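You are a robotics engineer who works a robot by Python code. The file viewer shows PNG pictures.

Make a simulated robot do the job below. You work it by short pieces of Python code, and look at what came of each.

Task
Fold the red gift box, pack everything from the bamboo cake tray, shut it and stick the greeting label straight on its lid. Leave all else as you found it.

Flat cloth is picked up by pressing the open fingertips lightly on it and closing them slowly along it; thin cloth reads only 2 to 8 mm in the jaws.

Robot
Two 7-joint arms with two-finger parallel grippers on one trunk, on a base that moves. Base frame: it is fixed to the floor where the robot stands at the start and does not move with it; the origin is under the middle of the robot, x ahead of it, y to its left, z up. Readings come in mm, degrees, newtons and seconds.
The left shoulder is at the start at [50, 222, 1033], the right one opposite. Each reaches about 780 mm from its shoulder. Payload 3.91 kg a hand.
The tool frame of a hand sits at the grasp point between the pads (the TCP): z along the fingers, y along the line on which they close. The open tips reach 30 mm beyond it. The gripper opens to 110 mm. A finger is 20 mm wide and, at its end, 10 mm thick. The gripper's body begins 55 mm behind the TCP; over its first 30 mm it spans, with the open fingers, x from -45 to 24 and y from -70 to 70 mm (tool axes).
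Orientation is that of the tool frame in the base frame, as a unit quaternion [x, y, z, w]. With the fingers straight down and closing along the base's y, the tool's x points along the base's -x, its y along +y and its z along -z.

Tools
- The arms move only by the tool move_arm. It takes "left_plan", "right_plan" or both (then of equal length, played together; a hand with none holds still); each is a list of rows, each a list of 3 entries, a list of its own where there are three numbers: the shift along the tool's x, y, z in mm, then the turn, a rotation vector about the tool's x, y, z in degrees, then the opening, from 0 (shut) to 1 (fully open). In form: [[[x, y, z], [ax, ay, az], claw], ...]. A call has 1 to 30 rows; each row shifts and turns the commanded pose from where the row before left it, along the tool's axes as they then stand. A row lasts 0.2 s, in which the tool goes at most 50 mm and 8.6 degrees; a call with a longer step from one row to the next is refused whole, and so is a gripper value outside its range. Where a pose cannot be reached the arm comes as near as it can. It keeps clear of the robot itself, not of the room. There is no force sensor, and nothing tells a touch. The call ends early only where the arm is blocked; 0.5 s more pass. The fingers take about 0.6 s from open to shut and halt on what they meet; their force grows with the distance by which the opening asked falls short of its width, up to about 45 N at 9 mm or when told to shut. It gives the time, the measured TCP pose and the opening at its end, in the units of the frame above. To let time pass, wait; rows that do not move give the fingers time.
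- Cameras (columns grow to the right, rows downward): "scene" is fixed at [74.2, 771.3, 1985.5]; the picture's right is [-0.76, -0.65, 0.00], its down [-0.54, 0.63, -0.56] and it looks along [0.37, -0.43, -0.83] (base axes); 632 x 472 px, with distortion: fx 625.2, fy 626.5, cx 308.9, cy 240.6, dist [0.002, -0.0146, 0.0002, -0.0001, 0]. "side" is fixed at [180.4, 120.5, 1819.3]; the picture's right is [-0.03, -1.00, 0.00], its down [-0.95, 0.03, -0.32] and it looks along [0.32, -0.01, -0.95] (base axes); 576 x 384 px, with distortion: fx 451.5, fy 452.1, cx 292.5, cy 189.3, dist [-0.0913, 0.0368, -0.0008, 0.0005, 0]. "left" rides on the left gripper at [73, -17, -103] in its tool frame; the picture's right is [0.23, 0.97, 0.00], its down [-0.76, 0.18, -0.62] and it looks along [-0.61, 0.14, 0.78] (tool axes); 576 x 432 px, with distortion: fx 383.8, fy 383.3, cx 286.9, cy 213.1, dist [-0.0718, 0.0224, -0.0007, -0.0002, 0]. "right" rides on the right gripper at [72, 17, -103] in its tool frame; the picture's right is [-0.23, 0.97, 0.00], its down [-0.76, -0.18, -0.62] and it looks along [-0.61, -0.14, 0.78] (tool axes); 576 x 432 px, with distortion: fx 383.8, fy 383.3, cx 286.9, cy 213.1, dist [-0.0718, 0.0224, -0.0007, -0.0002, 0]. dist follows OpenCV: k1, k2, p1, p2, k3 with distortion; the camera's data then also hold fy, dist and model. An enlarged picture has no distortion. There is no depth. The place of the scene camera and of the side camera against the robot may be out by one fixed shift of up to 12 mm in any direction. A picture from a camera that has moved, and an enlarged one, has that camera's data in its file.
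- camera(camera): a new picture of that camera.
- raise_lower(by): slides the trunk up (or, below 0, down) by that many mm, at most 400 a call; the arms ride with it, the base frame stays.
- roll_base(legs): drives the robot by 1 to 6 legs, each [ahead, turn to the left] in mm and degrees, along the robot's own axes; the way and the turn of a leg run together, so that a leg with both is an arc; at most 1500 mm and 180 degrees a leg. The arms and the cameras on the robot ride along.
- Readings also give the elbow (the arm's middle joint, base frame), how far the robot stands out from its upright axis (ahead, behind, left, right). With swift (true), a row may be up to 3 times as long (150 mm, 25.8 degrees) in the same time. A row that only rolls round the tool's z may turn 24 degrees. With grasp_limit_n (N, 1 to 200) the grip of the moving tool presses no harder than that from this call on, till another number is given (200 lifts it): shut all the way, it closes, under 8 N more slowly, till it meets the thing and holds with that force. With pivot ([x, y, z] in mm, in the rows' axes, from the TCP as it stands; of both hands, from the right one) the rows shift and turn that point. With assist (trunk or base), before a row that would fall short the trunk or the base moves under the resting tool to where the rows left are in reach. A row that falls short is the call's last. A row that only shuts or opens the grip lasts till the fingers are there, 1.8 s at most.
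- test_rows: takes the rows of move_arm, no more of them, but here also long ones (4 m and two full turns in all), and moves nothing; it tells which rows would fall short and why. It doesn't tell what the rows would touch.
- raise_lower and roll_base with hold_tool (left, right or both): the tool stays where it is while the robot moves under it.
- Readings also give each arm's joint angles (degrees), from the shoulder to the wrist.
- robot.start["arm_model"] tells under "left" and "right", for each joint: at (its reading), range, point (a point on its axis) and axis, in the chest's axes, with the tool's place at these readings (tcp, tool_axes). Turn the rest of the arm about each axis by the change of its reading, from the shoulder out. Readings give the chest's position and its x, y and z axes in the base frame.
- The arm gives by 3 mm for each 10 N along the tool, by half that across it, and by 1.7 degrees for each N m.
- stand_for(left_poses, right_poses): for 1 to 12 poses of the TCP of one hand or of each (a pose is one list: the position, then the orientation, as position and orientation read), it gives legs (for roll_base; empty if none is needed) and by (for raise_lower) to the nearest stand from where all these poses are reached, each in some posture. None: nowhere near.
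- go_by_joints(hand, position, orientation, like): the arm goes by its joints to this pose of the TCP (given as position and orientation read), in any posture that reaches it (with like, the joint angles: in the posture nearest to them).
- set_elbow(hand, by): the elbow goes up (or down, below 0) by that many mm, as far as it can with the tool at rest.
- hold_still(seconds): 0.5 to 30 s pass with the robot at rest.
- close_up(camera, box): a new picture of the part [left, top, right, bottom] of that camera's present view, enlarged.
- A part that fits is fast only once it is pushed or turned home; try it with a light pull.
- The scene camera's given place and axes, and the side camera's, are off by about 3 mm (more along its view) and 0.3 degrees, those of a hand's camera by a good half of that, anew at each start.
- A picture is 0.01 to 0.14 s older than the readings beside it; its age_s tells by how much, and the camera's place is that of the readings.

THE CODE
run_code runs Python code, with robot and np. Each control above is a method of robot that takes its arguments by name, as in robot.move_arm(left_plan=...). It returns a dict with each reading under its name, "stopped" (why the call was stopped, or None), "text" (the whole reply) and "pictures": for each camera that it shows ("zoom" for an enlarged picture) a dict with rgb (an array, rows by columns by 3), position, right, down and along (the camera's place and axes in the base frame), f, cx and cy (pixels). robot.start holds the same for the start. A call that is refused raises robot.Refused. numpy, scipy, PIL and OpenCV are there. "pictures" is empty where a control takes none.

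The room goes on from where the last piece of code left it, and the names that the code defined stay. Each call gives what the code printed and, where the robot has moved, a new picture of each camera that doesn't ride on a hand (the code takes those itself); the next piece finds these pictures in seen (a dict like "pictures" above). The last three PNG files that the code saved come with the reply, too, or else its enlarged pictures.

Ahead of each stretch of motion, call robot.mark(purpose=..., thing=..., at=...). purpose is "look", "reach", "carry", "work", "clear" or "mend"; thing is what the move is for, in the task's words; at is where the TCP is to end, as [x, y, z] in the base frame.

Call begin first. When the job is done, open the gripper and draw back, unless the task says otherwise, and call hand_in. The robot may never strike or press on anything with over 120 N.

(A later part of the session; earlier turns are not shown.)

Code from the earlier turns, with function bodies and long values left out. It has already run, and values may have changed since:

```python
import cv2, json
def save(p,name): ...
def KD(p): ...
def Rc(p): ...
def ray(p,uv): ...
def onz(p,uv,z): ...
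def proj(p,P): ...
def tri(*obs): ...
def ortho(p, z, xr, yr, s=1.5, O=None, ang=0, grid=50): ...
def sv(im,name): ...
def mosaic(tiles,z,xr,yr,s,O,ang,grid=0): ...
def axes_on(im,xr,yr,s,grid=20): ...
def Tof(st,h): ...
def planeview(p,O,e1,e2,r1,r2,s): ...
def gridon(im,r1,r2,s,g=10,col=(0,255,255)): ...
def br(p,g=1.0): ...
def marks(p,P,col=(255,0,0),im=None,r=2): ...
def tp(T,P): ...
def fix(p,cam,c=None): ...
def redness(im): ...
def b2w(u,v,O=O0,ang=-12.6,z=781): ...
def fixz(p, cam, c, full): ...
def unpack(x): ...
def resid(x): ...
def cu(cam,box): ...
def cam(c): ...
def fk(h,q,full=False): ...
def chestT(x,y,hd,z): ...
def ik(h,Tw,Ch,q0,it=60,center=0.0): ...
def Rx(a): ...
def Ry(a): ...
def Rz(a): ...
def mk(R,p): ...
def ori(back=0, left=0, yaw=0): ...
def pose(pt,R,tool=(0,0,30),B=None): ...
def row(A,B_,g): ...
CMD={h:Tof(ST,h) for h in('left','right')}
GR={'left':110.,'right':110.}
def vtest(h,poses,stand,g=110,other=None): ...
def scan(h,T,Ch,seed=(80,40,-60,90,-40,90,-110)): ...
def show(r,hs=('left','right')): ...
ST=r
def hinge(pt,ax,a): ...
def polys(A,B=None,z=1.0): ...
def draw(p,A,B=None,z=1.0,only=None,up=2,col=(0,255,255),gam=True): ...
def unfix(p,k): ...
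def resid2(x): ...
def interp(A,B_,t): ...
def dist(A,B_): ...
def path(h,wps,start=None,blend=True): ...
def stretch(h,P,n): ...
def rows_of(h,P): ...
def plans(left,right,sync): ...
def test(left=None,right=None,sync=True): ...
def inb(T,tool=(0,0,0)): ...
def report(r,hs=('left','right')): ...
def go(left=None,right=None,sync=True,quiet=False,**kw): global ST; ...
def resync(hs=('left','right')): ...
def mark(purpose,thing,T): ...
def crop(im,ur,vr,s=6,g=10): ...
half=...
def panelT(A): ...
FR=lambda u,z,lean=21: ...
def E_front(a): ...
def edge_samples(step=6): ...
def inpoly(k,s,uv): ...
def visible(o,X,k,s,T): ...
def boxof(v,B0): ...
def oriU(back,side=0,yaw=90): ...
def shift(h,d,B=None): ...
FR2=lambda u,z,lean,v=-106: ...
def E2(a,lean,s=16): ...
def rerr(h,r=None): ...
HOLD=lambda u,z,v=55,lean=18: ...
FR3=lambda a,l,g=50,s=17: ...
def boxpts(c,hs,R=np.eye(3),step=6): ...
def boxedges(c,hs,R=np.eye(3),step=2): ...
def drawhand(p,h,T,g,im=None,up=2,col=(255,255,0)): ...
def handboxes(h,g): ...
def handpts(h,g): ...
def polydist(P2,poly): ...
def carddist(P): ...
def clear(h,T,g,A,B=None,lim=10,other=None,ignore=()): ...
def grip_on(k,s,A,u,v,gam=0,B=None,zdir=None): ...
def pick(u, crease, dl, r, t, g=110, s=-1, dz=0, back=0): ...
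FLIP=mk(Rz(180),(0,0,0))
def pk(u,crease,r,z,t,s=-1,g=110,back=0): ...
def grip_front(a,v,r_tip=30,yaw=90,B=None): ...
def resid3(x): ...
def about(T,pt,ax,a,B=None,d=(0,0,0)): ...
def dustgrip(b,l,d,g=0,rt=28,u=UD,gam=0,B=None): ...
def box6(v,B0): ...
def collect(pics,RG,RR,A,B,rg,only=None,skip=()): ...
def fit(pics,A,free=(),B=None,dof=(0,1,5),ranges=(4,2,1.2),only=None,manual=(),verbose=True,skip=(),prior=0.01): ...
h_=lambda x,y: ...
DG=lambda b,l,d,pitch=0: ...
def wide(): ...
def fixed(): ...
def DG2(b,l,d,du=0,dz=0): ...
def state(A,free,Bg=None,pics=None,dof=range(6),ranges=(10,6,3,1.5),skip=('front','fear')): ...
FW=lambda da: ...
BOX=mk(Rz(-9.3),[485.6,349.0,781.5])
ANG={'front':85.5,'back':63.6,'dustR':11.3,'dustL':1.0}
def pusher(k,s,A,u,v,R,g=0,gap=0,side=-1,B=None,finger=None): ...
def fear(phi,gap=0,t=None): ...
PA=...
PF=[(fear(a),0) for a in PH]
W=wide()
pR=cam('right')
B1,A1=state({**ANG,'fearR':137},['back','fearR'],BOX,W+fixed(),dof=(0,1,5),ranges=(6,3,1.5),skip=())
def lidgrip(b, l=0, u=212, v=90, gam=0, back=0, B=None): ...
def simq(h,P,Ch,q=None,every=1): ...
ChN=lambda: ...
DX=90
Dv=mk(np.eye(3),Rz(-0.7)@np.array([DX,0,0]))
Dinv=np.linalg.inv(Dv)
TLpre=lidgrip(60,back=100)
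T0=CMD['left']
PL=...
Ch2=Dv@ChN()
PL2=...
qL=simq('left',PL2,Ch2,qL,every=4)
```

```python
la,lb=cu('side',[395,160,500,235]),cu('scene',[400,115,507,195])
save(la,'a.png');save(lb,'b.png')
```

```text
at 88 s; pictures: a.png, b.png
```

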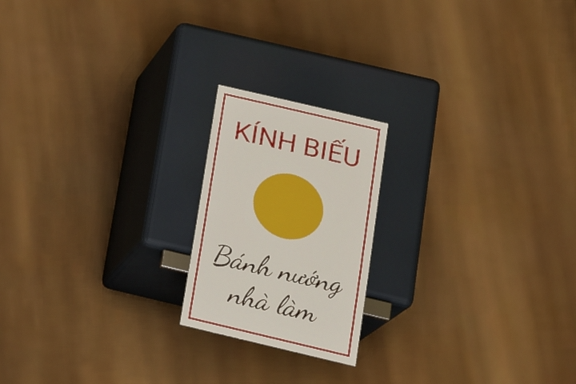

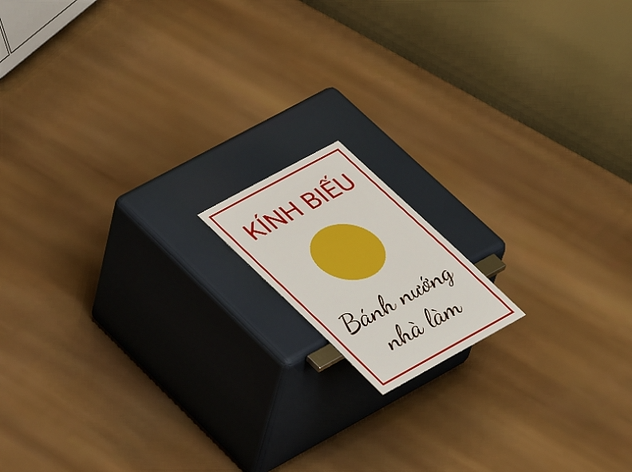

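```python
LAB=[]
for a,b in[((218,85),(197,215)),((388,124),(339,141)),((356,366),(525,315)),((180,325),(383,394))]:
    X,e=tri((la,a),(lb,b));LAB.append(X);print('label',X,e)
LAB=np.array(LAB);print([round(float(np.linalg.norm(LAB[i]-LAB[(i+1)%4])),1) for i in range(4)])
DSP=[]
for a,b in[((180,22),(116,199)),((440,80),(332,86)),((414,305),(507,248)),((143,244),(284,366))]:
    X,e=tri((la,a),(lb,b));DSP.append(X);print('disp',X,e)
DSP=np.array(DSP)
print('plate',tri((la,(161,266)),(lb,(319,371))),tri((la,(391,318)),(lb,(507,266))))
def armclear(Pp):
    S=np.vstack([np.linspace(Pp[1],Pp[3],12),np.linspace(Pp[3],Pp[5],12)]);R_=np.r_[np.full(10,50),62,62,62,55,np.full(10,45)]
    dt=np.hypot(np.maximum(336-S[:,0],0),np.maximum(S[:,2]-781.5,0))-R_
    dd=np.hypot(polydist(S[:,:2],np.vstack([DSP[:2,:2],LAB[2:,:2]+[[0,-20],[0,20]]])),np.maximum(S[:,2]-DSP[:,2].max(),0))-R_
    dw=np.minimum(905-S[:,1],S[:,1]+440)-R_
    dtr=np.hypot(polydist(S[:,:2],np.array([[550,635],[885,635],[885,860],[550,860.]])),np.maximum(S[:,2]-835,0))-R_
    return {k:int(v) for k,v in dict(table=dt.min(),disp=dd.min(),wall=dw.min(),card=(carddist(S)-R_).min(),tray=dtr.min()).items() if v<35}
def simq(h,P,Ch=None,q=None,every=99):
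    Ch=ChN() if Ch is None else Ch;q=ST[h+'_joint angles'] if q is None else q;worst={}
    for i,(T,g) in enumerate(P):
        q,ep,er,Pp=ik(h,T,Ch,q)
        for k,v in armclear(Pp).items(): worst[k]=min(v,worst.get(k,99))
        if (i%every==0 and every<99) or i==len(P)-1 or ep>1 or er>1: print('  ',h,i,np.round(q).astype(int),'err %.0f %.0f'%(ep,er),'elbow',Pp[3].round())
    print('   arm clearance',worst);return q
PR=[(fear(a,gp),0) for a,gp in[(128,0),(108,0),(88,0),(72,2)]]
PR+=path('right',[(pose((-15,-185,50),ori(0,-48)),0,25,20),(pose((5,-205,52),ori(0,-55)),0,25)],start=PR[-1])
qR=simq('right',PR)
AB={**ANG,'back':82}
def bear(phi,gap=0):
    return pusher('bear',-1,{**AB,'bearR':phi},76.7+34,117.6+52,ori(np.interp(phi,[20,100],[0,14]),-np.interp(phi,[0,90],[55,48])),gap=gap)
PH=[0,10,22,35,48,61,74,87,100,112,123,132,140,146,149]
PA=path('right',[(pose((101,-212,42),ori(0,-55)),0,20,12),(bear(0,6),0,12)],start=(Dv@PR[-1][0],0))
PF=[(bear(a),0) for a in PH]
simq('right',PA+PF,Ch2,qR,every=5)
for T,g in PA: print(clear('right',T,g,AB,lim=8),end='')
print()
for a in PH[::2]: print(a,inb(bear(a),(0,0,30)),clear('right',bear(a),0,{**AB,'bearR':a},lim=12,ignore=[('tip','bearR')]))
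```

```text
label [ 535.1 -214.1  855. ] [0.0, 0.0]
label [ 514.3 -288.   854.7] [0.2, 0.2]
label [ 404.9 -257.9  852.5] [0.0, 0.0]
label [ 424.7 -183.2  854.7] [0.2, 0.2]
[76.7, 113.5, 77.3, 114.6]
disp [ 566.6 -201.5  852.9] [0.2, 0.2]
disp [ 535.7 -316.2  851.3] [0.4, 0.4]
disp [ 432.1 -289.8  846.8] [0.6, 0.6]
disp [ 463.3 -172.6  851.2] [0.6, 0.6]
plate (array([ 451.9, -179.1,  851.8]), [0.3, 0.3]) (array([ 425.4, -276.7,  851.6]), [0.6, 0.6])
   right 7 [  22   65  -23  114  -67   65 -145] err 0 0 elbow [ 176. -166.  916.]
   arm clearance {}
   right 0 [  20   66  -22  112  -66   65 -149] err 0 0 elbow [ 261. -169.  919.]
   right 5 [  23   61  -27  115  -72   63 -144] err 0 0 elbow [ 275. -157.  900.]
   right 10 [  17   70  -27  134  -88   50 -124] err 0 0 elbow [ 248. -177.  933.]
   right 13 [  26   64  -38  142 -112   53 -101] err 2 0 elbow [ 276. -162.  911.]
   right 15 [  29   59  -42  141 -117   57  -98] err 0 0 elbow [ 294. -147.  894.]
   right 19 [  32   53  -44  138 -119   60  -97] err 0 0 elbow [ 314. -129.  878.]
   arm clearance {}
{}{}{'tip+1>bearR': 5.9, 'tip-1>bearR': 7.7}{'tip+1>bearR': 4.9, 'tip-1>bearR': 6.3}{'tip+1>bearR': 4.1, 'fin+1>bearR': 4.4, 'tip-1>bearR': 5.2, 'fin-1>bearR': 5.4}
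0 [  93.  -169.6   32.8] {'fin+1>bearR': 1.3, 'fin-1>bearR': 2.5}
22 [  74.  -170.6   35.5] {'fin+1>bearR': 7.9, 'fin-1>bearR': 10.3}
48 [  51.5 -161.8   38.6] {}
74 [  34.8 -142.    41. ] {}
100 [  29.6 -115.1   41.7] {}
123 [ 33.4 -96.7  41.2] {}
140 [ 40.8 -84.2  40.1] {}
149 [ 46.3 -78.3  39.4] {}
at 88 s; pictures: none, as the robot has not moved
```

```python
DX=80;Dv=mk(np.eye(3),Rz(-0.7)@np.array([DX,0,0]));Dinv=np.linalg.inv(Dv)
CMD['left']=mk(CMD['left'][:3,:3],CMD['left'][:3,3])
T0=FW(2)
PL=[(CMD['left'],0)]*4+[(FW(7),0),(T0,0),(T0,20),(T0,36)]+path('left',[(T0@mk(np.eye(3),(0,0,-60)),36,20,20),(pose((-50,130,135),ori(0,40)@Rz(-80)),36,40,40),(Dinv@TLpre,36,40)],start=(T0,36))
print(test(PL,PR,sync=False))
mark('clear','red gift box',PL[-1][0])
go(PL,PR,sync=False);print(rerr('left'),rerr('right'))
def roll(legs,**kw):
    global ST
    b0=ST['robot x, y, heading'];r=robot.roll_base(legs=legs,**kw);ST=r
    print('base',b0,'->',r['robot x, y, heading'],r['stopped']);return r
off={h:np.linalg.inv(Tof(ST,h))@CMD[h] for h in CMD}
mark('reach','red gift box',TLpre)
roll([[DX,0]]);resync();report(ST)
W=wide();B1,A1=state(ANG,['back','front','fearR'],BOX,W+fixed(),dof=(0,1,5),ranges=(10,6,3,1.5),skip=())
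sv(draw(W[0],A1,B1,z=.75),'a.png');sv(draw(cam('left'),A1,B1,z=.75),'b.png');sv(draw(cam('right'),A1,B1,z=.75),'c.png')
```

```text
25 rows: every row is in reach
stopped None t 93.9 chest [65.7, 324.3, 1032.3] out [609.0, 293.0, 479.0, 561.0]
  left tip(box) [ 65.7 176.8 116.5] meas-cmd(box) [ 0.2 -1.2 -1.3] ang 0.5 w 35.8 q [ 59  42 -53  51 -27  95 -63] elbow [325.3, 728.3, 919.6]
  right tip(box) [   5.8 -205.1   53.6] meas-cmd(box) [ 0.9 -0.1  1.6] ang 0.1 w 0.0 q [  22   65  -23  114  -68   65 -145] elbow [176.3, -165.7, 912.5]
[ 0.2 -0.1  0.4] [-0.  -0.   0.1]
base [67.6, 325.5, -0.7] -> [144.0, 323.9, -0.5] None
stopped None t 95.1 chest [143.7, 324.0, 1031.1] out [609.0, 293.0, 479.0, 561.0]
  left tip(box) [143.1 189.1 115.7] meas-cmd(box) [0. 0. 0.] ang 0.0 w 35.8 q [ 59  42 -53  51 -27  96 -63] elbow [404.0, 727.2, 922.7]
  right tip(box) [  83.4 -192.4   54.3] meas-cmd(box) [0. 0. 0.] ang 0.0 w 0.0 q [  22   65  -23  114  -68   65 -145] elbow [256.8, -165.4, 913.9]
pose [485.8 349.5 781.5] yaw -9.13 pitch 0.0 roll 0.0 {'back': 60.2, 'front': 65.4, 'fearR': 80.4} n 1077 med 0.29 {'bearR': 64, 'bearL': 91, 'dustL': 74, 'dustR': 102, 'tuckL': 77, 'tuckR': 67, 'tearL': 63, 'tearR': 71, 'outerL': 20, 'outerR': 35, 'stripL': 5, 'innerL': 65, 'slot1L': 36, 'slot1R': 56, 'slot2L': 36, 'slot2R': 34, 'stripR': 4, 'innerR': 68}
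[[-77.0, 124.3, 0.0], [-76.2, -123.7, 0.0], [76.4, 124.8, 0.0], [77.2, -123.2, 0.0]]
at 95 s; pictures: scene, side, a.png, b.png, c.png
```

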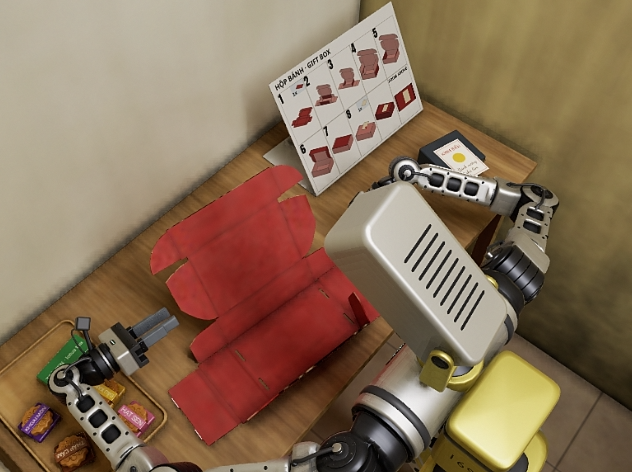

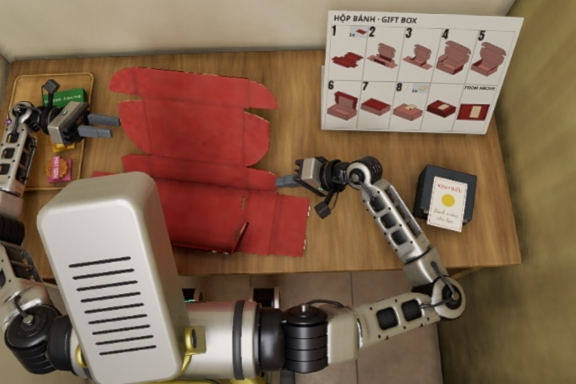

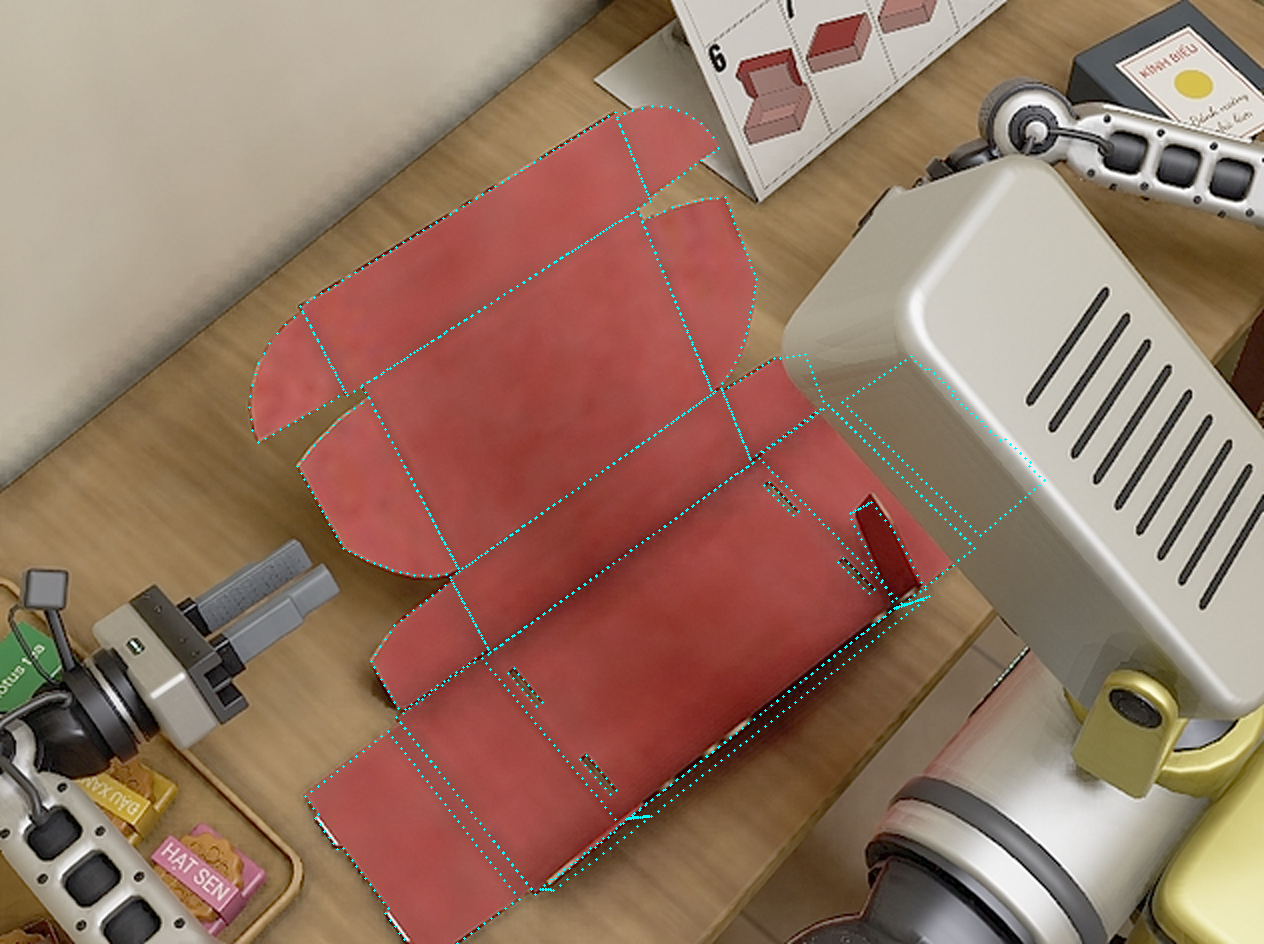

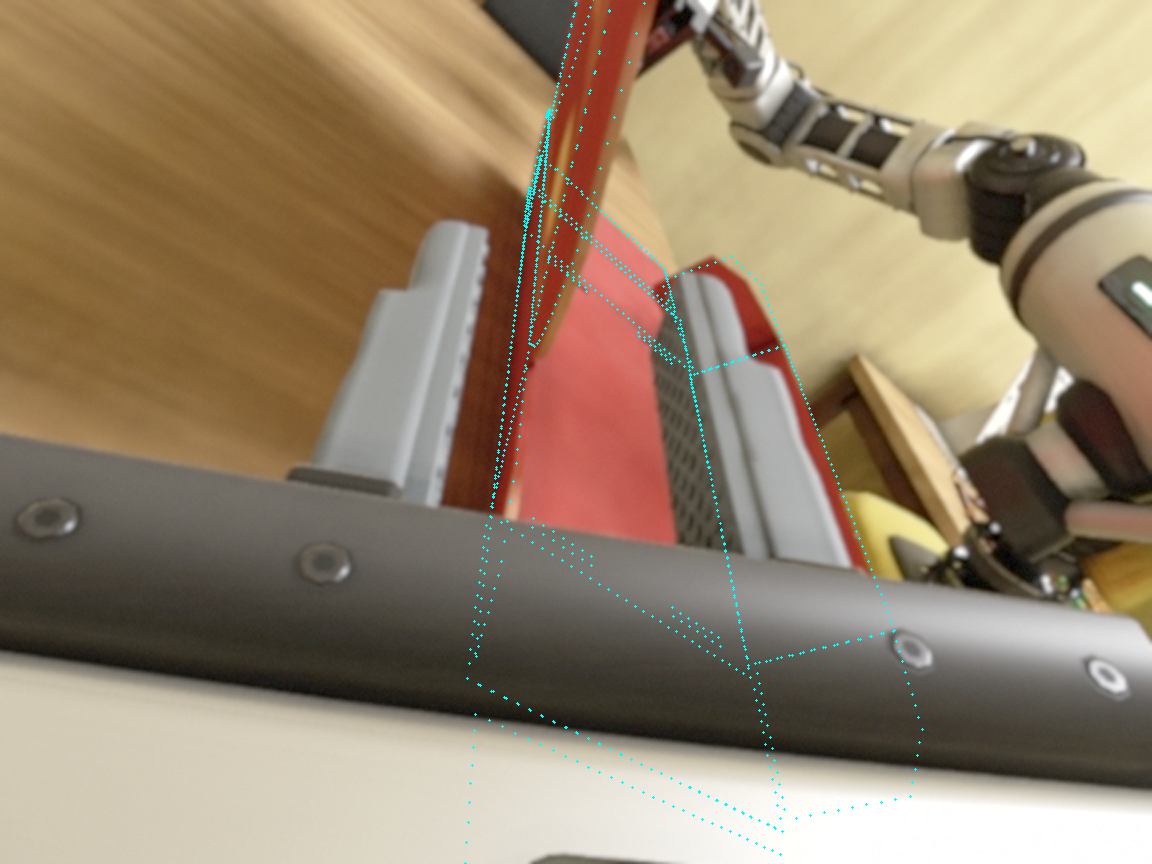

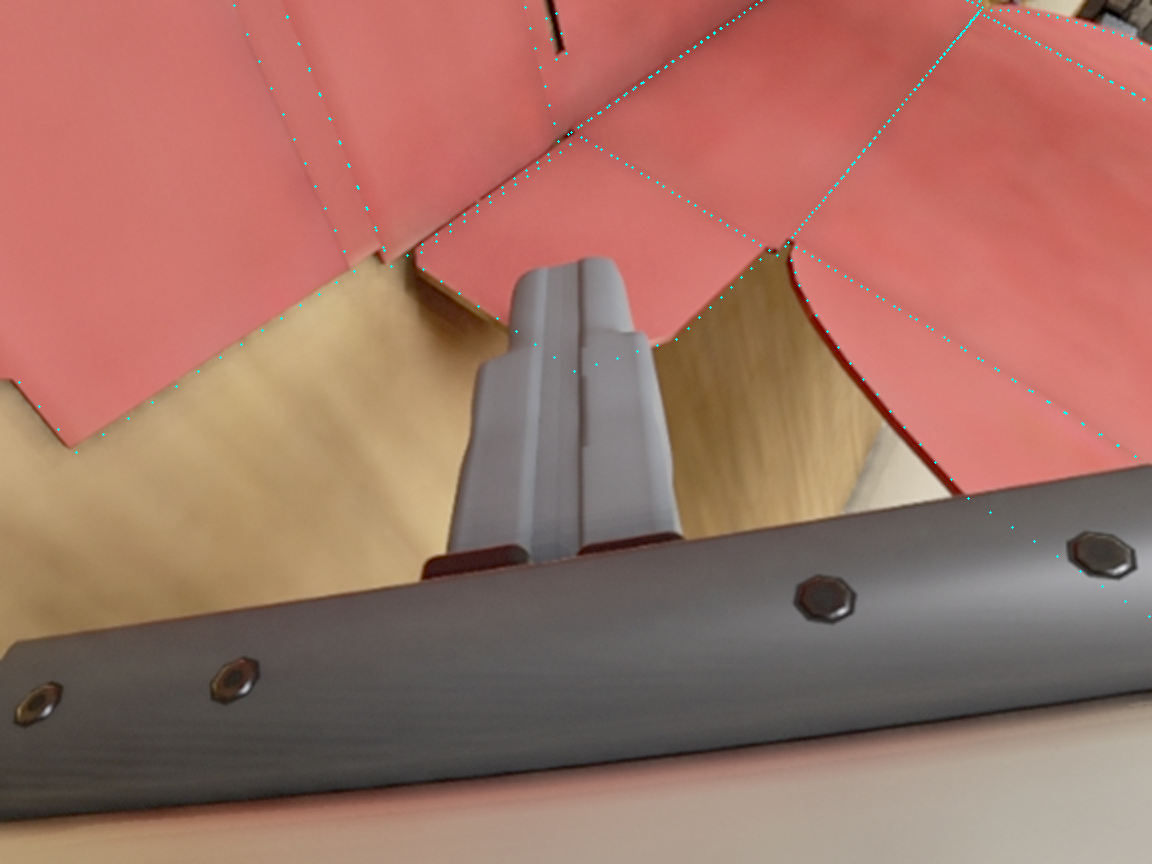

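```python
BOX=mk(Rz(-9.15),[485.7,349.5,781.5]);ANG.update(back=60.2,front=73,fearR=80)
Tg=lidgrip(60.2)
PL=path('left',[(lidgrip(60.2,back=40),30,25),(Tg,24,12)])+[(Tg,0),(Tg,0),(Tg,0)]+[(lidgrip(b),0) for b in(64,70,76,80,82)]
PR=path('right',[(pose((92,-210,46),ori(0,-55)),0,10,8),(pose((112,-208,38),ori(0,-55)),0,10)])
print(test(PL,PR,sync=False));simq('left',PL)
print(clear('right',*PR[-1],ANG,lim=10),clear('right',*PR[-1],{**ANG,'back':82},lim=10))
mark('reach','red gift box',Tg)
go(PL,PR,sync=False);print(rerr('left'),rerr('right'))
W=wide();B1,A1=state({**ANG,'back':82},['back','lid'],BOX,W+fixed(),dof=range(6),ranges=(8,5,3,1.5))
Gm=np.linalg.inv(B1@panelT(A1)['lid',1])@Tof(ST,'left');print(tp(Gm,(0,0,30)),Gm[:3,:3].round(3).tolist())
sv(draw(W[0],A1,B1,z=.75),'a.png')
```

```text
14 rows: every row is in reach
   left 13 [ 48  47 -48  85 -30  73 -76] err 0 0 elbow [364. 753. 898.]
   arm clearance {'tray': 18}
{} {}
stopped None t 98.9 chest [144.0, 324.0, 1031.1] out [527.0, 293.0, 503.0, 551.0]
  left tip(box) [ 95.8  89.4 135.2] meas-cmd(box) [ 0.2 -0.6  0.4] ang 0.2 w 2.3 q [ 47  47 -46  85 -31  73 -76] elbow [364.2, 751.4, 894.0]
  right tip(box) [ 113.2 -208.9   37.7] meas-cmd(box) [ 1.2 -0.9 -0.3] ang 0.1 w 0.0 q [  25   61  -24  106  -68   69 -150] elbow [270.2, -154.7, 904.6]
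[-0.1  0.   0.1] [ 0.1 -0.  -0. ]
pose [484.7 349.8 782. ] yaw -8.99 pitch -0.1 roll -0.0 {'back': 79.9, 'lid': 2.4} n 951 med 0.23 {'bearL': 31, 'bearR': 25, 'dustL': 57, 'dustR': 94, 'tuckL': 70, 'tuckR': 80, 'tearL': 47, 'tearR': 62, 'outerL': 15, 'outerR': 33, 'stripL': 5, 'innerL': 63, 'slot1L': 36, 'slot1R': 56, 'slot2L': 36, 'slot2R': 34, 'stripR': 4, 'innerR': 68}
[[-78.1, 123.9, 0.4], [-77.4, -124.1, 0.5], [75.3, 124.3, 0.6], [76.0, -123.7, 0.7]]
[212.1  89.    1.2] [[1.0, 0.006, 0.001], [0.001, 0.001, -1.0], [-0.006, 1.0, 0.001]]
at 99 s; pictures: scene, side, a.png
```

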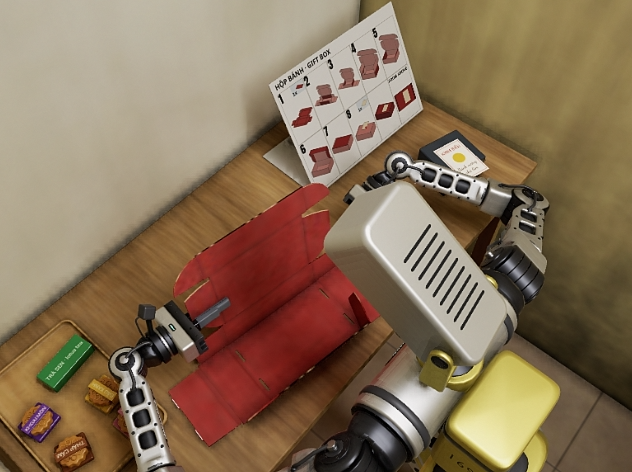

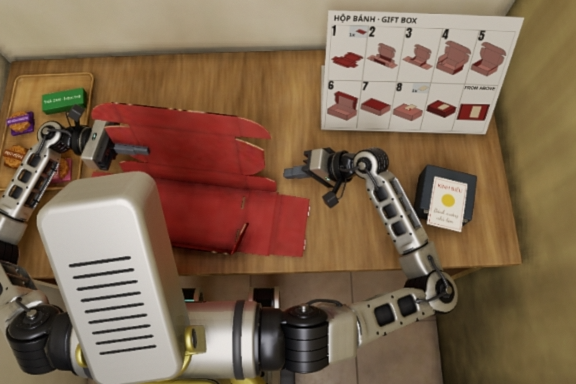

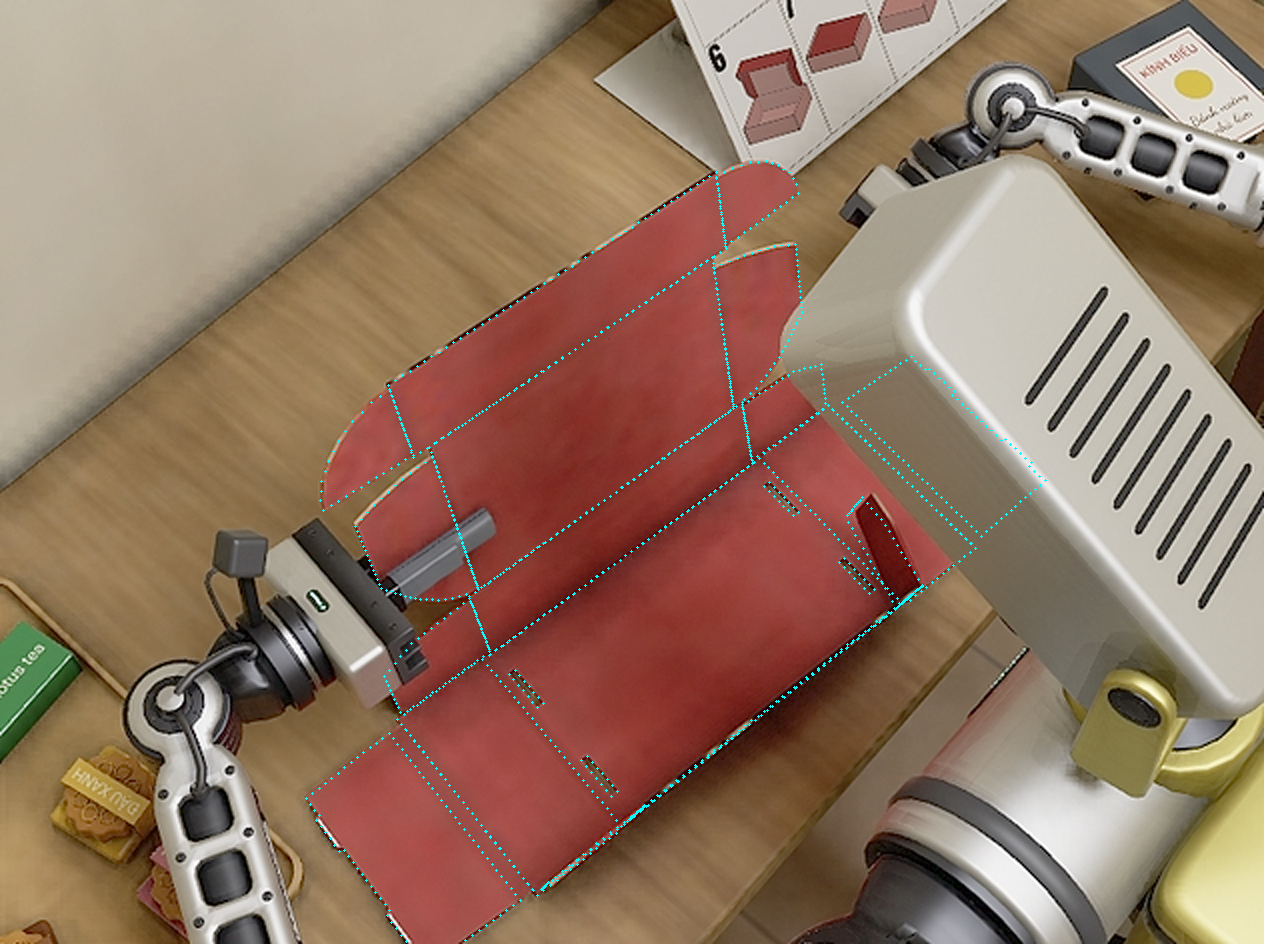

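```python
BOX=mk(Rz(-9.05),[484.9,349.7,781.5]);ANG.update(back=80,lid=2.3);AB=dict(ANG)
def bear(phi,gap=0):
    return pusher('bear',-1,{**AB,'bearR':phi},76.7+36,117.6+52,ori(np.interp(phi,[20,100],[0,9]),-np.interp(phi,[0,90],[55,48])),gap=gap)
PA=path('right',[(bear(0,7),0,12)])
PF=[(bear(a),0) for a in PH]
print(test(None,PA+PF));simq('right',PA+PF)
for T,g in PA: print(clear('right',T,g,AB,lim=8),end='')
for a in PH[::2]: print(a,clear('right',bear(a),0,{**AB,'bearR':a},lim=12,ignore=[('tip','bearR'),('fin','bearR')]),end='')
```

```text
19 rows: every row is in reach
   right 18 [  33   49  -39  132 -109   64 -106] err 0 0 elbow [ 314. -117.  869.]
   arm clearance {'table': 27}
{}{}{'tip+1>bearR': 7.7}{'tip+1>bearR': 4.6, 'fin+1>bearR': 5.5, 'tip-1>bearR': 6.0, 'fin-1>bearR': 6.0}0 {}22 {}48 {}74 {}100 {}123 {}140 {}149 {'motor>dustR': 10.3}
at 99 s; pictures: scene, side
```

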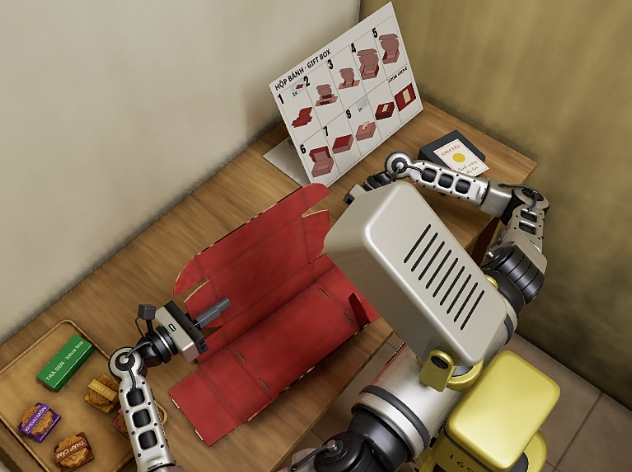

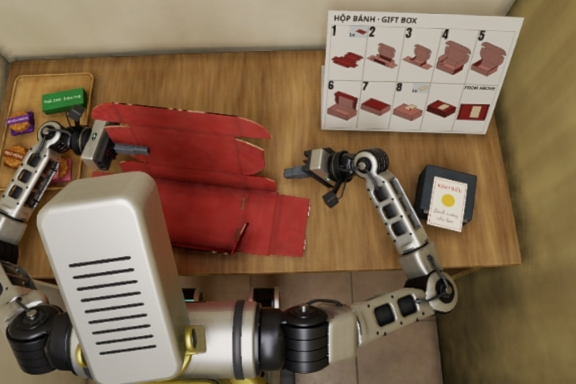

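```python
mark('work','red gift box',PF[-1][0])
go(None,PA+PF);print(rerr('left'),rerr('right'))
W=wide();pR=cam('right')
B1,A1=state({**ANG,'bearR':147},['back','lid','bearR'],BOX,W+fixed(),dof=(0,1,5),ranges=(6,3,1.5))
sv(draw(pR,A1,B1,z=.75),'a.png');sv(draw(cu('side',[170,150,310,260]),A1,B1,z=.75),'b.png')
```

```text
stopped None t 103.1 chest [144.0, 324.0, 1031.1] out [527.0, 293.0, 503.0, 508.0]
  left tip(box) [ 97.4  89.5 135.3] meas-cmd(box) [ 0.9 -0.3  0.6] ang 0.0 w 2.3 q [ 47  47 -46  85 -31  73 -76] elbow [364.0, 751.0, 894.8]
  right tip(box) [ 48.  -78.   41.4] meas-cmd(box) [ 0.3  0.4 -0.9] ang 0.2 w 0.0 q [  33   49  -40  132 -109   64 -106] elbow [311.1, -118.0, 865.4]
[-0. -0.  0.] [-0.1  0.2  0. ]
pose [483.9 351.3 781.5] yaw -9.37 pitch 0.0 roll 0.0 {'back': 79.0, 'lid': 3.5, 'bearR': 151.3} n 868 med 0.26 {'bearL': 39, 'bearR': 32, 'dustL': 49, 'dustR': 73, 'tuckL': 70, 'tuckR': 80, 'tearL': 47, 'tearR': 62, 'outerL': 13, 'outerR': 32, 'stripL': 5, 'innerL': 57, 'slot1L': 36, 'slot1R': 44, 'slot2L': 36, 'slot2R': 33, 'stripR': 2, 'innerR': 38}
[[-77.2, 125.8, 0.0], [-78.6, -122.2, 0.0], [76.2, 125.0, 0.0], [74.8, -123.0, 0.0]]
at 103 s; pictures: scene, side, a.png, b.png
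```

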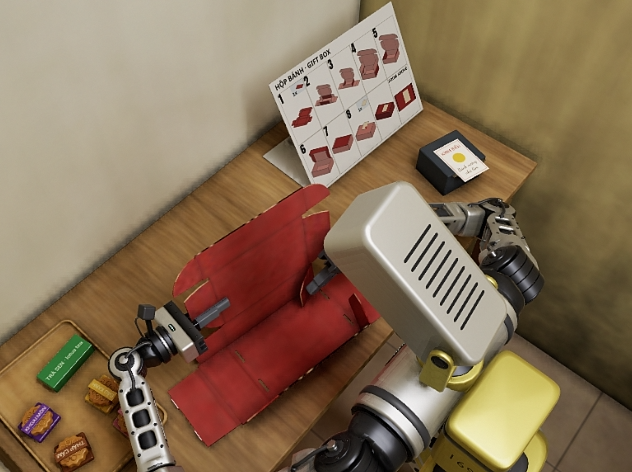

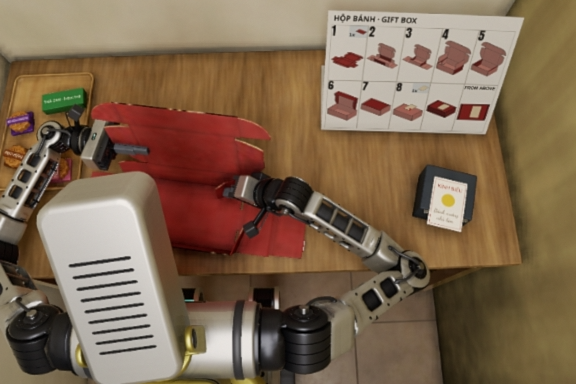

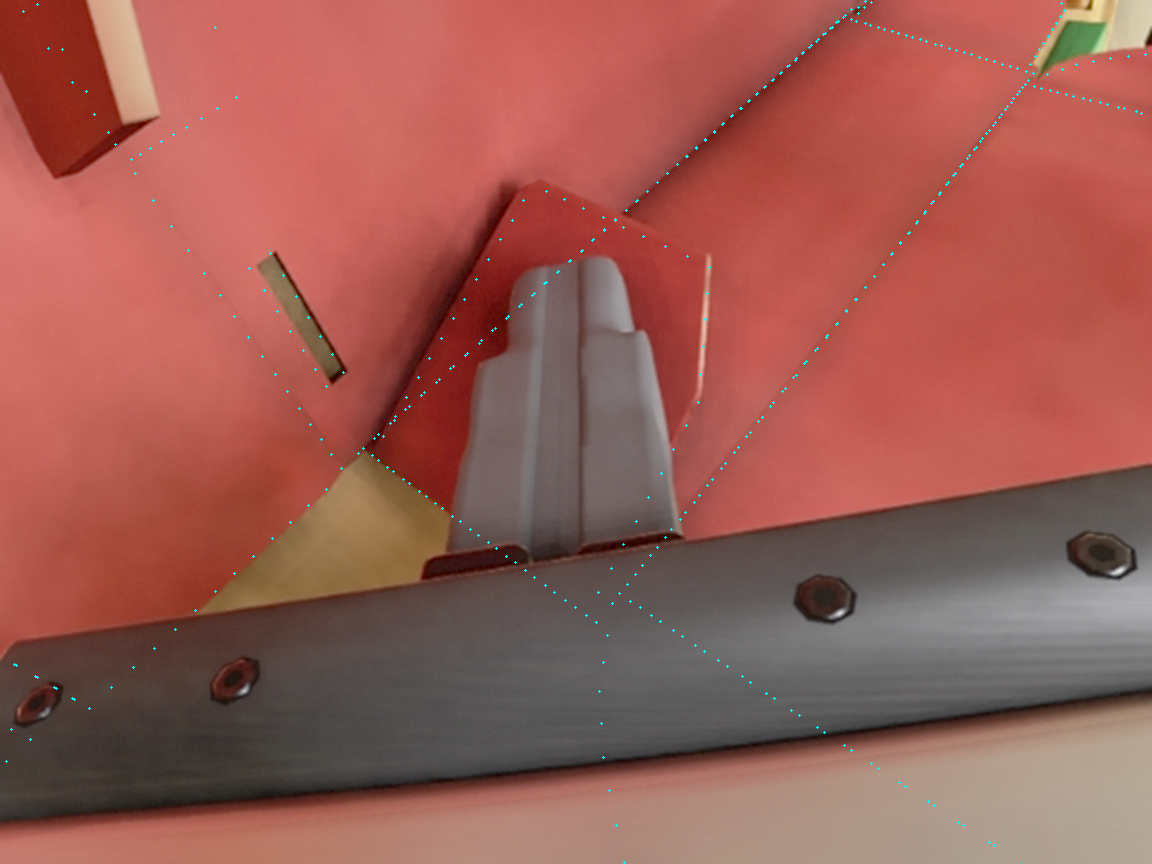

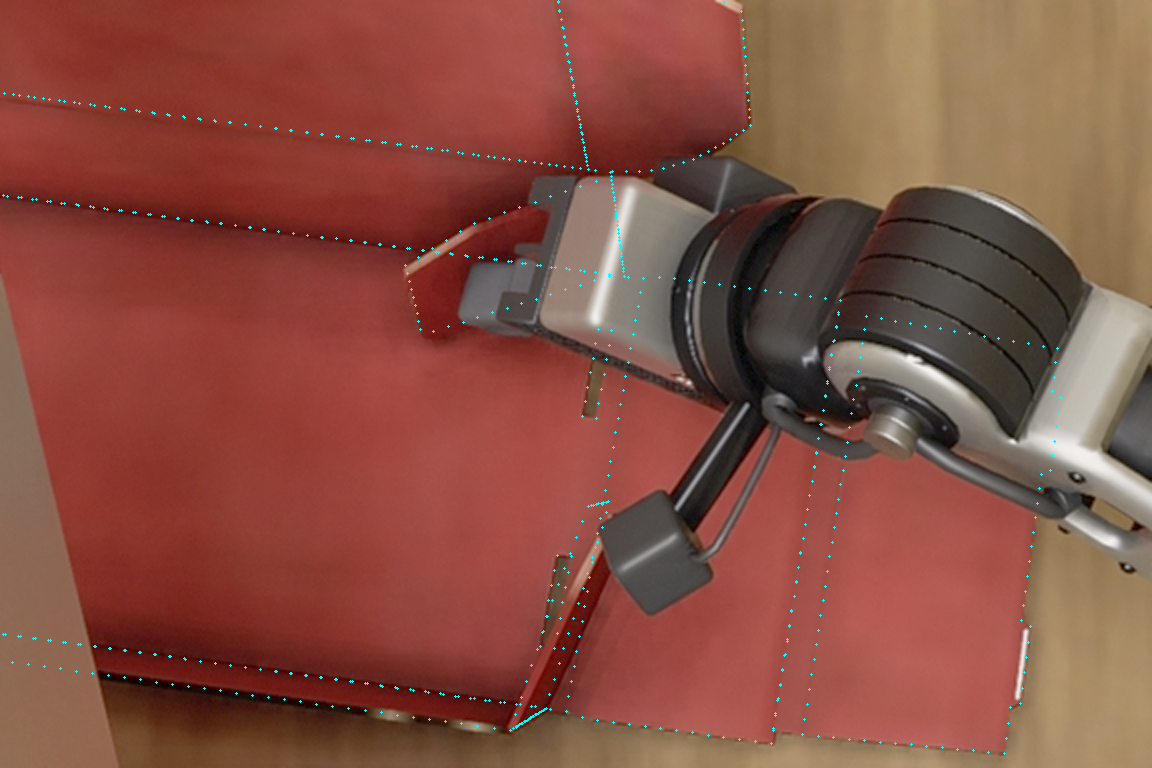

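```python
ANG.update(bearR=83,fearR=80,front=73,back=80,lid=2.3)
def ramp(al,u,t=50,s_=20,side=-1):
    a,tt=np.radians(al),np.radians(t)
    E=np.array([124.3+147*np.cos(a),147*np.sin(a)])+s_*np.array([-np.sin(tt),-np.cos(tt)])-9.5*np.array([-np.cos(tt),np.sin(tt)])
    return pose((u,side*E[0],E[1]),ori(0,side*t))
def wallpush(al,sg,io,u,t,g=0,finger=None,vv=248,side=-1,gap=0):
    n='R' if side<0 else 'L'
    return pusher('inner',side,{'outer'+n:al,'strip'+n:sg,'inner'+n:io},u,vv,ori(0,side*t),g=g,finger=finger,gap=gap)
PR0=[(bear(a,gp),0) for a,gp in[(135,0),(115,0),(95,0),(76,2)]]
PR0+=path('right',[(pose((38,-200,48),ori(3,-50)),0,30,25),(pose((46,-288,30),ori(0,-50)),0,35,15),(pose((48,-290,11),ori(0,-50)),0,12)],start=PR0[-1])
GL1=CMD['left'].copy()
RL=lambda a:about(GL1,(0,310,140),(-1,0,0),a)
PL0=[(GL1,0)]*(len(PR0)-2)+[(RL(a),0) for a in(1,2.3,3.6,4.5)]
print(test(PL0,PR0,sync=False));qR=simq('right',PR0);simq('left',PL0)
for T,g in PR0[3:]: print(clear('right',T,g,ANG,lim=8),end='')
PR1=path('right',[(pose((48,-262,11),ori(0,-50)),0,10)],start=PR0[-1])+[(ramp(a,u),0) for a,u in[(14,48),(18,48),(23,48),(29,48),(35,48)]]
SW=[(41,1,1,47,50),(48,1,1,43,50),(55,2,1,37,50),(62,2,2,30,50),(69,2,2,22,49),(76,3,2,15,48),(82,3,2,9,47),(87,3,2,6,46),(90,4,3,5,45)]
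PR1+=[(wallpush(*a),0) for a in SW]
print();print([inb(T,(0,0,30)).round().tolist() for T,g in PR1]);simq('right',PR1,q=qR)
for a in SW[::2]: print(clear('right',wallpush(*a),0,{**ANG,'outerR':a[0],'stripR':a[1],'innerR':a[2]},lim=12,ignore=[('tip','innerR')]),end='')
```

```text
13 rows: every row is in reach
   right 10 [ 128   94 -145  114  -49   56 -170] err 2 1 elbow [ 194. -196. 1014.]
   arm clearance {}
   left 12 [ 46  46 -44  85 -27  73 -76] err 0 0 elbow [363. 749. 891.]
   arm clearance {'tray': 29}
{}{}{}{}{}{}{}{'tip-1>table': 3.3}
[[48.0, -281.0, 11.0], [48.0, -271.0, 11.0], [48.0, -262.0, 11.0], [48.0, -258.0, 15.0], [48.0, -255.0, 25.0], [48.0, -250.0, 37.0], [48.0, -244.0, 51.0], [48.0, -236.0, 64.0], [47.0, -223.0, 76.0], [43.0, -213.0, 88.0], [37.0, -201.0, 99.0], [30.0, -187.0, 108.0], [22.0, -173.0, 115.0], [15.0, -158.0, 120.0], [9.0, -144.0, 123.0], [6.0, -133.0, 125.0], [5.0, -124.0, 125.0]]
   right 0 [ 127   92 -145  115  -48   54 -170] err 1 1 elbow [ 201. -197. 1019.]
   right 16 [ 137   66 -135  136  -54   36 -124] err 0 0 elbow [ 292. -165. 1122.]
   arm clearance {}
{'fin+1>innerR': 2.8, 'fin-1>innerR': 10.7}{'fin+1>innerR': 6.3}{'fin+1>innerR': 11.4}{}{}
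at 103 s; pictures: scene, side
```

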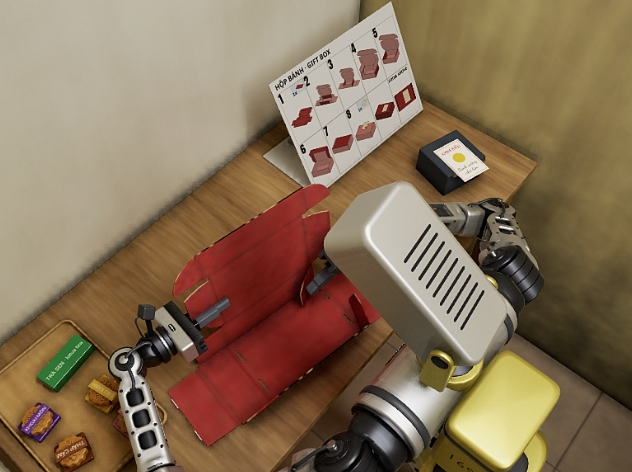

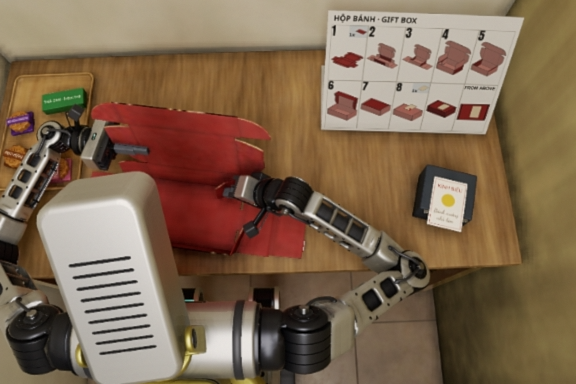

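```python
def ramp(al,u,t=50,ro=0,s_=20,side=-1):
    a,tt=np.radians(al),np.radians(t);hh=9.5*(np.cos(np.radians(ro))+abs(np.sin(np.radians(ro))))
    E=np.array([124.3+147*np.cos(a),147*np.sin(a)])+s_*np.array([-np.sin(tt),-np.cos(tt)])-hh*np.array([-np.cos(tt),np.sin(tt)])
    return pose((u,side*E[0],E[1]),ori(0,side*t)@Rz(-side*ro))
def wallpush(al,sg,io,u,t,ro=0,g=0,finger=None,vv=248,side=-1,gap=0):
    n='R' if side<0 else 'L'
    return pusher('inner',side,{'outer'+n:al,'strip'+n:sg,'inner'+n:io},u,vv,ori(0,side*t)@Rz(-side*ro),g=g,finger=finger,gap=gap)
for ro in (30,):
    PR0=[(bear(a,gp),0) for a,gp in[(135,0),(115,0),(95,0),(76,2)]]
    PR0+=path('right',[(pose((38,-200,48),ori(3,-50)@Rz(ro/3)),0,25,25),(pose((46,-286,32),ori(0,-50)@Rz(ro)),0,30,15),(pose((48,-288,14),ori(0,-50)@Rz(ro)),0,12)],start=PR0[-1])
    print(PR0[-1][0][:3,0].round(2));qR=simq('right',PR0,every=1)
    PR1=path('right',[(pose((48,-264,14),ori(0,-50)@Rz(ro)),0,10)],start=PR0[-1])+[(ramp(a,u,50,r_),0) for a,u,r_ in[(15,48,30),(19,48,30),(24,48,27),(29,48,23),(35,48,18)]]
    SW=[(41,1,1,47,50,13),(48,1,1,43,50,8),(55,2,1,37,50,4),(62,2,2,30,50),(69,2,2,22,49),(76,3,2,15,48),(82,3,2,9,47),(87,3,2,6,46),(90,4,3,5,45)]
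    PR1+=[(wallpush(*a),0) for a in SW];simq('right',PR1,q=qR,every=2)
    print(test(None,PR0+PR1),clear('right',*PR0[-1],ANG,lim=12))
```

```text
[-0.8  0.5  0.4]
   right 0 [  31   52  -38  134 -108   63 -106] err 0 0 elbow [ 304. -126.  874.]
   right 1 [  29   56  -35  136 -105   61 -108] err 0 0 elbow [ 288. -140.  885.]
   right 2 [  26   60  -33  136 -100   59 -111] err 0 0 elbow [ 274. -153.  898.]
   right 3 [  23   65  -30  133  -91   56 -120] err 0 0 elbow [ 258. -166.  916.]
   right 4 [  19   71  -26  131  -82   54 -124] err 0 0 elbow [ 241. -178.  938.]
   right 5 [  15   77  -22  129  -72   53 -129] err 0 0 elbow [ 226. -187.  963.]
   right 6 [   9   83  -19  126  -62   51 -134] err 0 0 elbow [ 214. -194.  994.]
   right 7 [   3   91  -18  122  -50   49 -141] err 0 0 elbow [ 209. -196. 1030.]
   right 8 [   0   97  -20  118  -39   50 -147] err 0 0 elbow [ 208. -195. 1060.]
   right 9 [   0   97  -22  115  -37   51 -148] err 0 0 elbow [ 208. -195. 1060.]
   right 10 [  -1   95  -21  114  -39   51 -148] err 0 0 elbow [ 209. -196. 1048.]
   arm clearance {}
   right 0 [  -2   93  -19  115  -42   52 -144] err 0 0 elbow [ 209. -196. 1038.]
   right 2 [  -1   87  -16  116  -50   53 -137] err 0 0 elbow [ 208. -196. 1012.]
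   right 4 [   1   87  -16  118  -52   54 -133] err 0 0 elbow [ 209. -196. 1008.]
   right 6 [   4   86  -14  120  -53   56 -134] err 0 0 elbow [ 211. -195. 1005.]
   right 8 [  12   80  -13  123  -60   62 -133] err 0 0 elbow [ 221. -191.  979.]
   right 10 [  19   76  -14  127  -64   65 -132] err 0 0 elbow [ 233. -186.  964.]
   right 12 [  28   71  -19  132  -70   68 -124] err 0 0 elbow [ 256. -178.  948.]
   right 14 [  38   64  -25  135  -76   72 -112] err 0 0 elbow [ 289. -163.  933.]
   right 16 [  44   58  -30  136  -81   75 -105] err 0 0 elbow [ 318. -147.  925.]
   arm clearance {}
28 rows: every row is in reach {'tip+1>table': 10.2, 'tip-1>table': 3.5}
at 103 s; pictures: scene, side
```

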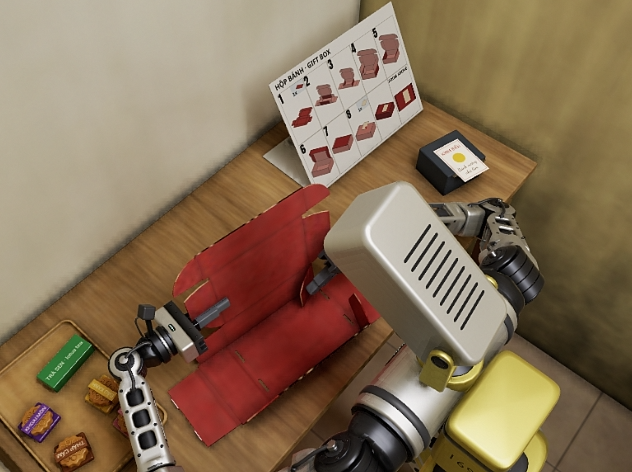

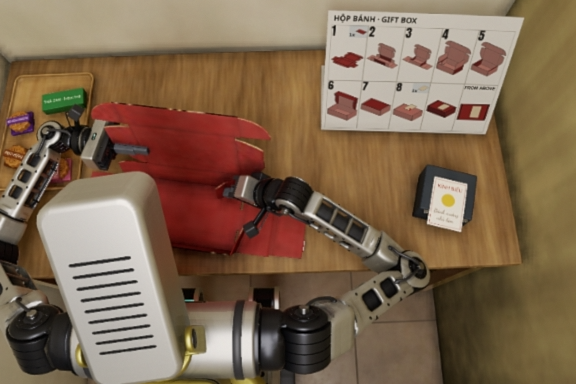

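```python
import inspect
print(len(PR0),len(PR1))
for T,g in PR0+PR1: print(inb(T,(0,0,30)).round(1),(np.linalg.inv(BOX)@T)[:3,2].round(2),(np.linalg.inv(BOX)@T)[:3,1].round(2),g)
print(ANG,GR)
```

```text
11 17
[ 39.7 -88.   43.8] [ 0.2  0.7 -0.7] [0.  0.7 0.7] 0
[  32.9 -103.5   45. ] [ 0.2  0.7 -0.7] [0.  0.7 0.7] 0
[  31.3 -119.9   45.3] [ 0.1  0.7 -0.7] [0.  0.7 0.7] 0
[  36.1 -141.7   44.5] [ 0.1  0.8 -0.7] [0.  0.7 0.8] 0
[  36.9 -165.8   45.9] [ 0.1  0.8 -0.7] [0.1 0.6 0.8] 0.0
[  37.8 -190.2   46.8] [ 0.1  0.8 -0.6] [0.1 0.6 0.8] 0.0
[  39.6 -216.6   44.7] [ 0.   0.8 -0.6] [0.2 0.6 0.8] 0.0
[  42.2 -245.    39.6] [ 0.   0.8 -0.6] [0.3 0.6 0.7] 0.0
[  44.8 -273.4   34.3] [ 0.   0.8 -0.6] [0.5 0.6 0.7] 0.0
[  46.7 -286.4   25.5] [ 0.   0.8 -0.6] [0.5 0.6 0.7] 0.0
[  48. -288.   14.] [ 0.   0.8 -0.6] [0.5 0.6 0.7] 0.0
[  48. -280.   14.] [ 0.   0.8 -0.6] [0.5 0.6 0.7] 0.0
[  48. -272.   14.] [ 0.   0.8 -0.6] [0.5 0.6 0.7] 0.0
[  48. -264.   14.] [ 0.   0.8 -0.6] [0.5 0.6 0.7] 0.0
[  48.  -259.3   15.2] [ 0.   0.8 -0.6] [0.5 0.6 0.7] 0
[  48.  -256.3   25.1] [ 0.   0.8 -0.6] [0.5 0.6 0.7] 0
[  48.  -251.5   37.1] [ 0.   0.8 -0.6] [0.5 0.6 0.7] 0
[  48.  -245.6   48.9] [ 0.   0.8 -0.6] [0.4 0.6 0.7] 0
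[  48.  -237.1   62.3] [ 0.   0.8 -0.6] [0.3 0.6 0.7] 0
[  47.  -224.5   74.6] [ 0.   0.8 -0.6] [0.2 0.6 0.8] 0
[  43.  -214.1   86.8] [ 0.   0.8 -0.6] [0.1 0.6 0.8] 0
[  37.  -201.5   98.3] [ 0.   0.8 -0.6] [0.1 0.6 0.8] 0
[  30.  -187.3  107.9] [ 0.   0.8 -0.6] [0.  0.6 0.8] 0
[  22.  -173.4  114.9] [ 0.   0.8 -0.7] [0.  0.7 0.8] 0
[  15.  -157.6  120.5] [ 0.   0.7 -0.7] [0.  0.7 0.7] 0
[   9.  -144.4  123.3] [-0.   0.7 -0.7] [0.  0.7 0.7] 0
[   6.  -133.1  124.6] [ 0.   0.7 -0.7] [0.  0.7 0.7] 0
[   5.  -124.4  124.9] [-0.   0.7 -0.7] [0.  0.7 0.7] 0
{'front': 73, 'back': 80, 'dustR': 11.3, 'dustL': 1.0, 'fearR': 80, 'lid': 2.3, 'bearR': 83} {'left': 0, 'right': 0}
at 103 s; pictures: none, as the robot has not moved
```

```python
W=wide()
sv(draw(W[0],{**ANG,'bearR':151}),'a.png');sv(draw(W[1],{**ANG,'bearR':151}),'b.png')
p=cam('scene');sv(cv2.resize(p['rgb'],None,fx=2,fy=2,interpolation=cv2.INTER_CUBIC),'c.png')
print(half)
```

```text
{'base': [(-76.7, 0), (-76.7, 124.3), (76.7, 124.3), (76.7, 0)], 'front': [(-76.7, 0), (-76.7, 117.6), (-144, 117.6), (-144, 0)], 'fear': [(-80, 117.6), (-80, 186), (-84, 190), (-127.7, 190), (-140.4, 165), (-143.5, 117.6)], 'back': [(76.7, 0), (76.7, 117.6), (146, 117.6), (146, 0)], 'bear': [(80, 117.6), (80, 186), (84, 190), (127.7, 190), (140.4, 165), (143.5, 117.6)], 'lid': [(146, 0), (146, 110), (302, 110), (302, 0)], 'dust': [(148.7, 110), (150, 119), (156, 129), (164, 138), (177, 149), (194, 160), (211.5, 169.8), (279.7, 169.8), (286, 154.5), (291.2, 132.5), (292.7, 110)], 'tuck': [(302, 0), (302, 121.3), (370.5, 121.3), (370.5, 0)], 'tear': [(304.2, 121.3), (308, 183.2), (317, 182.7), (331, 177.5), (343, 169.5), (353, 160), (360.5, 148), (365.6, 134), (366.7, 121.3)], 'outer': [(-76.7, 124.3), (-78.2, 130), (-78.2, 193.6),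 (78.2, 193.6), (78.2, 130), (76.7, 124.3)], 'strip': [(-73.8, 193.6), (-73.8, 203.5), (73.8, 203.5), (73.8, 193.6)], 'inner': [(-73.8, 203.5), (-71, 270.7), (-55.5, 270.7), (-53.7, 273.7), (-27.4, 273.7), (-25.7, 270.7), (25.7, 270.7), (27.4, 273.7), (53.7, 273.7), (55.5, 270.7), (71, 270.7), (73.8, 203.5)], 'slot1': [(24.6, 112), (24.6, 116.8), (56.5, 116.8), (56.5, 112)], 'slot2': [(-24.6, 112), (-24.6, 116.8), (-56.5, 116.8), (-56.5, 112)]}
at 103 s; pictures: a.png, b.png, c.png
```

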